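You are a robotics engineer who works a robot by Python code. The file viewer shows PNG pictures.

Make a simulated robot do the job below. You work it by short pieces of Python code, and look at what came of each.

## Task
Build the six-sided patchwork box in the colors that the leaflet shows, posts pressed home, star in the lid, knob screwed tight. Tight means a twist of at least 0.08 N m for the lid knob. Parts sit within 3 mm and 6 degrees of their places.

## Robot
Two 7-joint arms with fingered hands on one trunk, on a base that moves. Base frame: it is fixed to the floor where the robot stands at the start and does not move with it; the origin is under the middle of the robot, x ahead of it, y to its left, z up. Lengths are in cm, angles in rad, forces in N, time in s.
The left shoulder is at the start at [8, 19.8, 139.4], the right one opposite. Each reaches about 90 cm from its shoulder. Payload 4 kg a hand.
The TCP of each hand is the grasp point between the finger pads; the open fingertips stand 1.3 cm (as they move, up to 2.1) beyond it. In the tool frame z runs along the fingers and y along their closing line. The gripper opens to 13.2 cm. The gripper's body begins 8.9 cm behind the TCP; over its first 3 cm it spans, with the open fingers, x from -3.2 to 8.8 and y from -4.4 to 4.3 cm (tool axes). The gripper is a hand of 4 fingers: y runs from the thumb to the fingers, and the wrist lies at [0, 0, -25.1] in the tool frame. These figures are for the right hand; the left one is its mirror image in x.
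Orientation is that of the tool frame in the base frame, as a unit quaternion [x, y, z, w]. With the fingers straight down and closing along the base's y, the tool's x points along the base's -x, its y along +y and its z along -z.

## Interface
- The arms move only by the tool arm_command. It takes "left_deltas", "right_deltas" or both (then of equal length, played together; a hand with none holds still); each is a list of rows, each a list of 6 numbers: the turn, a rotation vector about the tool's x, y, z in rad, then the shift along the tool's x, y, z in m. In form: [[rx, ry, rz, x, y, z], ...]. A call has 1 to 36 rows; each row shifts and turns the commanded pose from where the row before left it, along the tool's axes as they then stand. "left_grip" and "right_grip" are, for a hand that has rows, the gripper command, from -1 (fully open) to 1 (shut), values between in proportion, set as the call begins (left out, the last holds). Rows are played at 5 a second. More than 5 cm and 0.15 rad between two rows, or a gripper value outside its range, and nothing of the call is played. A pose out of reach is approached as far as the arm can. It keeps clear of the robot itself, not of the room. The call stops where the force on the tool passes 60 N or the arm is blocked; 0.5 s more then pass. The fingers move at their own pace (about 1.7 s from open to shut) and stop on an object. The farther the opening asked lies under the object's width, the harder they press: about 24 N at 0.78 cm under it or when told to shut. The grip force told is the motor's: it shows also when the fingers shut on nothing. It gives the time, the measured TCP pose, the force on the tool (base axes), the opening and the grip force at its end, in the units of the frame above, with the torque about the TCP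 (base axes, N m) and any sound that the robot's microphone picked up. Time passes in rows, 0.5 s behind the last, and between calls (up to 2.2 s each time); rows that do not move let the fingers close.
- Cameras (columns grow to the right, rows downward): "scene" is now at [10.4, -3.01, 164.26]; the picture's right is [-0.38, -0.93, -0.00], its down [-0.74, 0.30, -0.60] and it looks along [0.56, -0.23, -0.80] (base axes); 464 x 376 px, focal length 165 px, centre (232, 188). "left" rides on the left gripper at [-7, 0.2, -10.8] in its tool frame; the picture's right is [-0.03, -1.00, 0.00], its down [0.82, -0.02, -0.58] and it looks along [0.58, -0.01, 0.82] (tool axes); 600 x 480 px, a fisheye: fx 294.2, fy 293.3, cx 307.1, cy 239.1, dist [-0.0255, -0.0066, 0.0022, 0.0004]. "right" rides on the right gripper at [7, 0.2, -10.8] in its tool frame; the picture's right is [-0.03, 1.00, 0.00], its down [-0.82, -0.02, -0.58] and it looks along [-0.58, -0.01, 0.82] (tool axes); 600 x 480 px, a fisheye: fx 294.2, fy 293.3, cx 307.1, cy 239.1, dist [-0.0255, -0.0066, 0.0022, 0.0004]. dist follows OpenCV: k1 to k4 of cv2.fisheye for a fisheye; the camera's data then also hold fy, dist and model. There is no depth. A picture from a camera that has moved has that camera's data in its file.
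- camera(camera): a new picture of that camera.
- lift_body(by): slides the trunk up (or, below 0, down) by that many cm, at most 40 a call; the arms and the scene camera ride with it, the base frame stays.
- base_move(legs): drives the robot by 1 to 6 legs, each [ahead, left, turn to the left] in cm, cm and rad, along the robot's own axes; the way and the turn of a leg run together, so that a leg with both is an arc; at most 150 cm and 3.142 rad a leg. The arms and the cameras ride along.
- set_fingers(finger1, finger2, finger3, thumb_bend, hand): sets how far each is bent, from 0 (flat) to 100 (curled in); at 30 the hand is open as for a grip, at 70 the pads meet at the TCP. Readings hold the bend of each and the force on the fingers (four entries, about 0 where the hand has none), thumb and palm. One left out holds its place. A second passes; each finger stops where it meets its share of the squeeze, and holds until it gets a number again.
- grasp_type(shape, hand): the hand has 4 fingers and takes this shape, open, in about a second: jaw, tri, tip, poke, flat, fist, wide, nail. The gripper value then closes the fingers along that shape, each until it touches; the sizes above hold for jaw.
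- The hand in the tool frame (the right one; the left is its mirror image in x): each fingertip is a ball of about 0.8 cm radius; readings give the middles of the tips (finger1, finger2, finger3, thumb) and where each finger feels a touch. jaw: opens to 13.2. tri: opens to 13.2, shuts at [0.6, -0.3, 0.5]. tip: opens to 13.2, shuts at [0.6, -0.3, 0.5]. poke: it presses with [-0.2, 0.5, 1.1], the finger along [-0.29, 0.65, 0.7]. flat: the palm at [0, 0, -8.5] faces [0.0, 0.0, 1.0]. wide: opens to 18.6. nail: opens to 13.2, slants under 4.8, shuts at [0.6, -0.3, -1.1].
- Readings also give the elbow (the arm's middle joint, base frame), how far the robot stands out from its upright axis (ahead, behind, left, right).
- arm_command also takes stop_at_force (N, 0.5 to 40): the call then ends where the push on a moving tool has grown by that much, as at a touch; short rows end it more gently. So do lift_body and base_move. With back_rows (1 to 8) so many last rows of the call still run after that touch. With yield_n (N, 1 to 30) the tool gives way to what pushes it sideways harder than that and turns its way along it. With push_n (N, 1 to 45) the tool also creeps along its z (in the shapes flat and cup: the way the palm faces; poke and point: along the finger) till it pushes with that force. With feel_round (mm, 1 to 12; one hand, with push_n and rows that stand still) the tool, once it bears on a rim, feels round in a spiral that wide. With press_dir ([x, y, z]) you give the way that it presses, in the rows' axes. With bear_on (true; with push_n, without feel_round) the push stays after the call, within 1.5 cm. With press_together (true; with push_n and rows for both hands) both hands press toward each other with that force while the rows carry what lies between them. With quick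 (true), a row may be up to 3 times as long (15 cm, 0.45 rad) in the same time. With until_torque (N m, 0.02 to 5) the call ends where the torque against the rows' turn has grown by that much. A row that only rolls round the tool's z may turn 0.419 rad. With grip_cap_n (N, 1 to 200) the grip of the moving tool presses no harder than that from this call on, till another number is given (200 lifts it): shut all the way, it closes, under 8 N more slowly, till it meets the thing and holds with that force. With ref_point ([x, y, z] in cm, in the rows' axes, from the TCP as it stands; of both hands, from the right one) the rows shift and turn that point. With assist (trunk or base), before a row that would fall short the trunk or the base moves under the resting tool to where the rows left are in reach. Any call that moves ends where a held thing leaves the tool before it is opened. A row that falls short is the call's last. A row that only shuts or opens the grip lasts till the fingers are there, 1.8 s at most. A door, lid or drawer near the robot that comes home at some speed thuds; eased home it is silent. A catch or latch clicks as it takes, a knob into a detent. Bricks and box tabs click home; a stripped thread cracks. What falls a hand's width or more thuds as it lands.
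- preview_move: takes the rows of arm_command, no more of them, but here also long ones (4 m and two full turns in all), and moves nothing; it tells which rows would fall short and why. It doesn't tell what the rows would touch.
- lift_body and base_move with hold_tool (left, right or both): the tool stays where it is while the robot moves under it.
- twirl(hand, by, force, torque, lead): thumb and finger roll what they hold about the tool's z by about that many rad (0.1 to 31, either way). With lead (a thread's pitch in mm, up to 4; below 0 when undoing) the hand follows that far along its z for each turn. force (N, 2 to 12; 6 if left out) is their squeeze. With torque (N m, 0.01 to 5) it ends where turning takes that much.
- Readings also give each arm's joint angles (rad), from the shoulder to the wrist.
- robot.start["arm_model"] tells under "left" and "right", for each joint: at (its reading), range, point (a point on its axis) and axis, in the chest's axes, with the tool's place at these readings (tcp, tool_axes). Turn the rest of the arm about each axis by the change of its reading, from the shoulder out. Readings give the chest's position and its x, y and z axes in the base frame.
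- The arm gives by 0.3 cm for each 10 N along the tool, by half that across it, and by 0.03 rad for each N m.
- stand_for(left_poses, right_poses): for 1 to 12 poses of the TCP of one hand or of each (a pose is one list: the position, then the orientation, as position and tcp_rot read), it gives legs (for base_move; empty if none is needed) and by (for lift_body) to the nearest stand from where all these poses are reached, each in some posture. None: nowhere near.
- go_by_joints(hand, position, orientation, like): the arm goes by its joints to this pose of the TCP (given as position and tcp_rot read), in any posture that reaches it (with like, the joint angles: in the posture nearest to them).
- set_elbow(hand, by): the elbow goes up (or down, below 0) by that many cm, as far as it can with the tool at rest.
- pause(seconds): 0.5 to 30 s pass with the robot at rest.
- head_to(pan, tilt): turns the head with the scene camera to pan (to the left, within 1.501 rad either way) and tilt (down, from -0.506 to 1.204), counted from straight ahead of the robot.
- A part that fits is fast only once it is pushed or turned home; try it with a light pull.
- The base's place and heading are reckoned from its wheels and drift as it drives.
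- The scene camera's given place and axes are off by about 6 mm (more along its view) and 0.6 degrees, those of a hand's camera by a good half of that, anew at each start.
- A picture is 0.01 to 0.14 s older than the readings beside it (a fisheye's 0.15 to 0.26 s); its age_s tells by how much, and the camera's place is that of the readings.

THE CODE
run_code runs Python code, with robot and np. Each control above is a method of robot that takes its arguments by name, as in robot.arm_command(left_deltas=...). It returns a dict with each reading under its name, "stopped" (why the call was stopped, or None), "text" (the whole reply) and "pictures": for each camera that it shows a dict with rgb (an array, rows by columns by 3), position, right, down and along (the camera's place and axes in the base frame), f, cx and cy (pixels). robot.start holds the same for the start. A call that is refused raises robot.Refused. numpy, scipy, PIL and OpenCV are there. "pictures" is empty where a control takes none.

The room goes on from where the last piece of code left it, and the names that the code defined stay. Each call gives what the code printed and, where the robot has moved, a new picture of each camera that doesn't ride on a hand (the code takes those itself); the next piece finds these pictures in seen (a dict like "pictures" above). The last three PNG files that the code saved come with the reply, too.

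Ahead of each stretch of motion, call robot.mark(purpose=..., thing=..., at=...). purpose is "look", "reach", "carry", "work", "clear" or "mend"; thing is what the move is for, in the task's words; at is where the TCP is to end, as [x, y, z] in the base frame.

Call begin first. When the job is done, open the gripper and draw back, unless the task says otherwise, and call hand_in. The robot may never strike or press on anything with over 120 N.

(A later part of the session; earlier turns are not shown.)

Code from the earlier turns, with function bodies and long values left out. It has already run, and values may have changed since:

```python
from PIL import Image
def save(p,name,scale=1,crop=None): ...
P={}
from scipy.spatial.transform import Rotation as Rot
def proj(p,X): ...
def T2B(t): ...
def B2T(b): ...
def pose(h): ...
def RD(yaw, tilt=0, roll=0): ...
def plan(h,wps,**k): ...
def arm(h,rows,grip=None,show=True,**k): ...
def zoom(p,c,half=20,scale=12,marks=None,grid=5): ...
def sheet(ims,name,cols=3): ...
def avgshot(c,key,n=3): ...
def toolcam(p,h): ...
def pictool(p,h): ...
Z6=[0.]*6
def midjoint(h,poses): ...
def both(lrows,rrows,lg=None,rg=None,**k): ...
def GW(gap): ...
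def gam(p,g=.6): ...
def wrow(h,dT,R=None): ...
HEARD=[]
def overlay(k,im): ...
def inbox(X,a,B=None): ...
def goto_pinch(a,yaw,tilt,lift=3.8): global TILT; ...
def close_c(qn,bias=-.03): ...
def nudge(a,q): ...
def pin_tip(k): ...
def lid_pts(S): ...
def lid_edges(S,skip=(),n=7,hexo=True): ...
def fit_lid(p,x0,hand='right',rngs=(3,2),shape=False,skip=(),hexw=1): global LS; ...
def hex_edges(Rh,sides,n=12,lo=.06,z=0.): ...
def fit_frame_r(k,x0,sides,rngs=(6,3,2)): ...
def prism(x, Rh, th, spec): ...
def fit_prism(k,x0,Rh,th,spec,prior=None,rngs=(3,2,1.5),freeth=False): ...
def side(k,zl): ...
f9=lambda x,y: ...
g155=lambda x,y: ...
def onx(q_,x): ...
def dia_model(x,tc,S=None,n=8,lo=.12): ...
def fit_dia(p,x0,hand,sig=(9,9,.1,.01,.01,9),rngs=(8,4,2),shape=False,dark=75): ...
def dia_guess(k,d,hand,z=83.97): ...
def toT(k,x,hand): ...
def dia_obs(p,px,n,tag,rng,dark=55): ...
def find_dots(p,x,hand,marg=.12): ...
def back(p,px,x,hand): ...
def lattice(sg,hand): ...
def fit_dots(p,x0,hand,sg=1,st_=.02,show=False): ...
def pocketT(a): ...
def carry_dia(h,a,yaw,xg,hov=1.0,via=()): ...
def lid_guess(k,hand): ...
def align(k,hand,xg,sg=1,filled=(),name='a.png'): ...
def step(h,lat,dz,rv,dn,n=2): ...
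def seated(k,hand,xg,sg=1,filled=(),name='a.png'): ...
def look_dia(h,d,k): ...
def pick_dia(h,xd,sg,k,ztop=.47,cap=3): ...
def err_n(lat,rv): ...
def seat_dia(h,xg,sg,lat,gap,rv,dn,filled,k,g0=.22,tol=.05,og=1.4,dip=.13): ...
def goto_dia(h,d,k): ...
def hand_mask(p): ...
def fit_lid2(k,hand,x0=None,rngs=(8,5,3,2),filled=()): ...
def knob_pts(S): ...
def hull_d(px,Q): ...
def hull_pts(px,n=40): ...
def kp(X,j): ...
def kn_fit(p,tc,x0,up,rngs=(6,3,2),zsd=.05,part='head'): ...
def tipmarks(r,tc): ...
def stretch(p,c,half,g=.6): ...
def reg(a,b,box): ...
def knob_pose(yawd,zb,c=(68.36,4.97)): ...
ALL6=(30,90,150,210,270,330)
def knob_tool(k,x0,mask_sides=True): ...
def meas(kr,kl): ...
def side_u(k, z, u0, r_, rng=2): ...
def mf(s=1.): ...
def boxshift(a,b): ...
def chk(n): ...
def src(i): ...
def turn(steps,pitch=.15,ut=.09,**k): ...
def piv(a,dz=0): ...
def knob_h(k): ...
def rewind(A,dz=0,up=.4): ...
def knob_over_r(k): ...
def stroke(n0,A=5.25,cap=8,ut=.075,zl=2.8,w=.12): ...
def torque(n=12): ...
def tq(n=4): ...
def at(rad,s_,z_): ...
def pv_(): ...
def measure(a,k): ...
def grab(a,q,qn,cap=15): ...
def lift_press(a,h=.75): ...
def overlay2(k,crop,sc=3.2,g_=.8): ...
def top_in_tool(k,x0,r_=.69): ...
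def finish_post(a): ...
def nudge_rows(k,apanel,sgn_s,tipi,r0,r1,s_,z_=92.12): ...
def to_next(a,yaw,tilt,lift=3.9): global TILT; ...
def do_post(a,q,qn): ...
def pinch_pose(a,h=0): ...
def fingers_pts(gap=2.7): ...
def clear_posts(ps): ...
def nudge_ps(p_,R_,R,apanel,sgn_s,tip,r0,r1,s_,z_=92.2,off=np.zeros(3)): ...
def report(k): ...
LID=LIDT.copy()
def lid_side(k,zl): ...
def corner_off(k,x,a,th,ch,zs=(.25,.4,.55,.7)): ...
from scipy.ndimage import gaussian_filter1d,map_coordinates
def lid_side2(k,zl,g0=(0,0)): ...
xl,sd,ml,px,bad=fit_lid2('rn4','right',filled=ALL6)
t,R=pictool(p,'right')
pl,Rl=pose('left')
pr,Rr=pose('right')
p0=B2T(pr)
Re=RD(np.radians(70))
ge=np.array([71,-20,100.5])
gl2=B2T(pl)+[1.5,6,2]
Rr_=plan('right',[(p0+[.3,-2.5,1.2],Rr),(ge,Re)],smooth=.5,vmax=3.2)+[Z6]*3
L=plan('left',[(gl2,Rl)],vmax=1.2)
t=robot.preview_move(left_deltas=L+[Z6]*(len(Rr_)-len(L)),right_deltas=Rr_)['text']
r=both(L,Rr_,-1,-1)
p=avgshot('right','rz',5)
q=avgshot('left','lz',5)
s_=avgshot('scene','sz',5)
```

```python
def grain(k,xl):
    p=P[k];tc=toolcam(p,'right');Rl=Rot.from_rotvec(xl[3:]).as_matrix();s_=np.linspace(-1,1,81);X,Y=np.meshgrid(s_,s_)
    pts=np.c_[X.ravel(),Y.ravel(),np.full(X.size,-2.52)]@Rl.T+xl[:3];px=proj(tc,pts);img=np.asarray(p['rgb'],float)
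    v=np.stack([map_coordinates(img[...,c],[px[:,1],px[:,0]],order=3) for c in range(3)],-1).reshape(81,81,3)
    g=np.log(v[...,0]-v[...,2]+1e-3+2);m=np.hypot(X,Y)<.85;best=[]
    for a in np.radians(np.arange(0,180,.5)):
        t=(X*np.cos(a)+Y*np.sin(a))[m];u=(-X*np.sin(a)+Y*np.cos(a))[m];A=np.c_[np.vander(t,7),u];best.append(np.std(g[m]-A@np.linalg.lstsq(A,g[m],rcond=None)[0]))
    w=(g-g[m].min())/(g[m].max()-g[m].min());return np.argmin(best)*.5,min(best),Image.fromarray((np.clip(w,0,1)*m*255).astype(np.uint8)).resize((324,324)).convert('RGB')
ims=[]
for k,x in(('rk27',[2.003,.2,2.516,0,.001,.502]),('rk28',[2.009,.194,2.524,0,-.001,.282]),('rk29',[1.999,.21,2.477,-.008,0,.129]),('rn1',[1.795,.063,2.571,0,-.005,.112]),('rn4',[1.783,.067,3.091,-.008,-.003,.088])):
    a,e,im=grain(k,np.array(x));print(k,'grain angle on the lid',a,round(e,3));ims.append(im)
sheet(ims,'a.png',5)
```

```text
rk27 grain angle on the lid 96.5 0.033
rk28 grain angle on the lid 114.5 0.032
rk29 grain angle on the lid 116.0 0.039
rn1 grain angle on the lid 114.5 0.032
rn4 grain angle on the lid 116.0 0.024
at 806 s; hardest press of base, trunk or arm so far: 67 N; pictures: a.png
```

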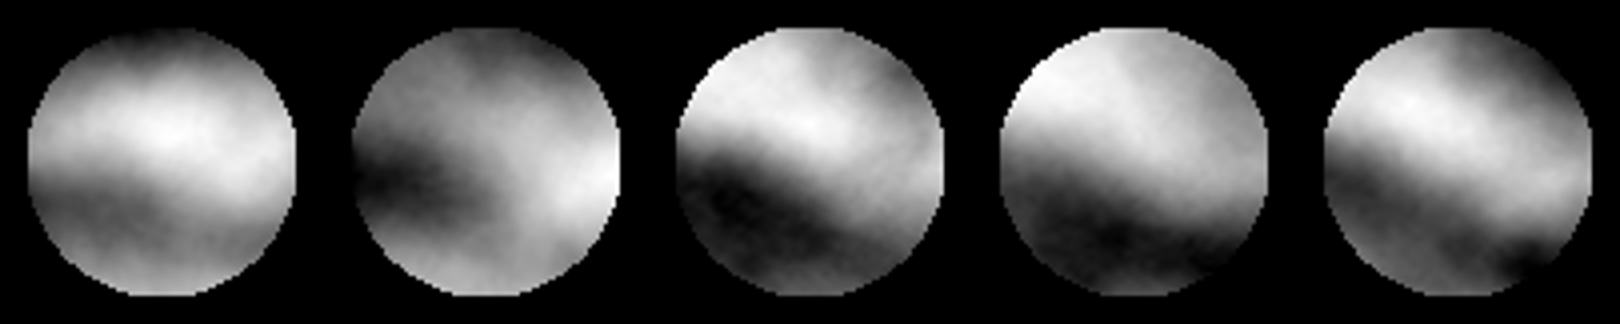

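Request:
hand_in()

```text
Handed in.
```

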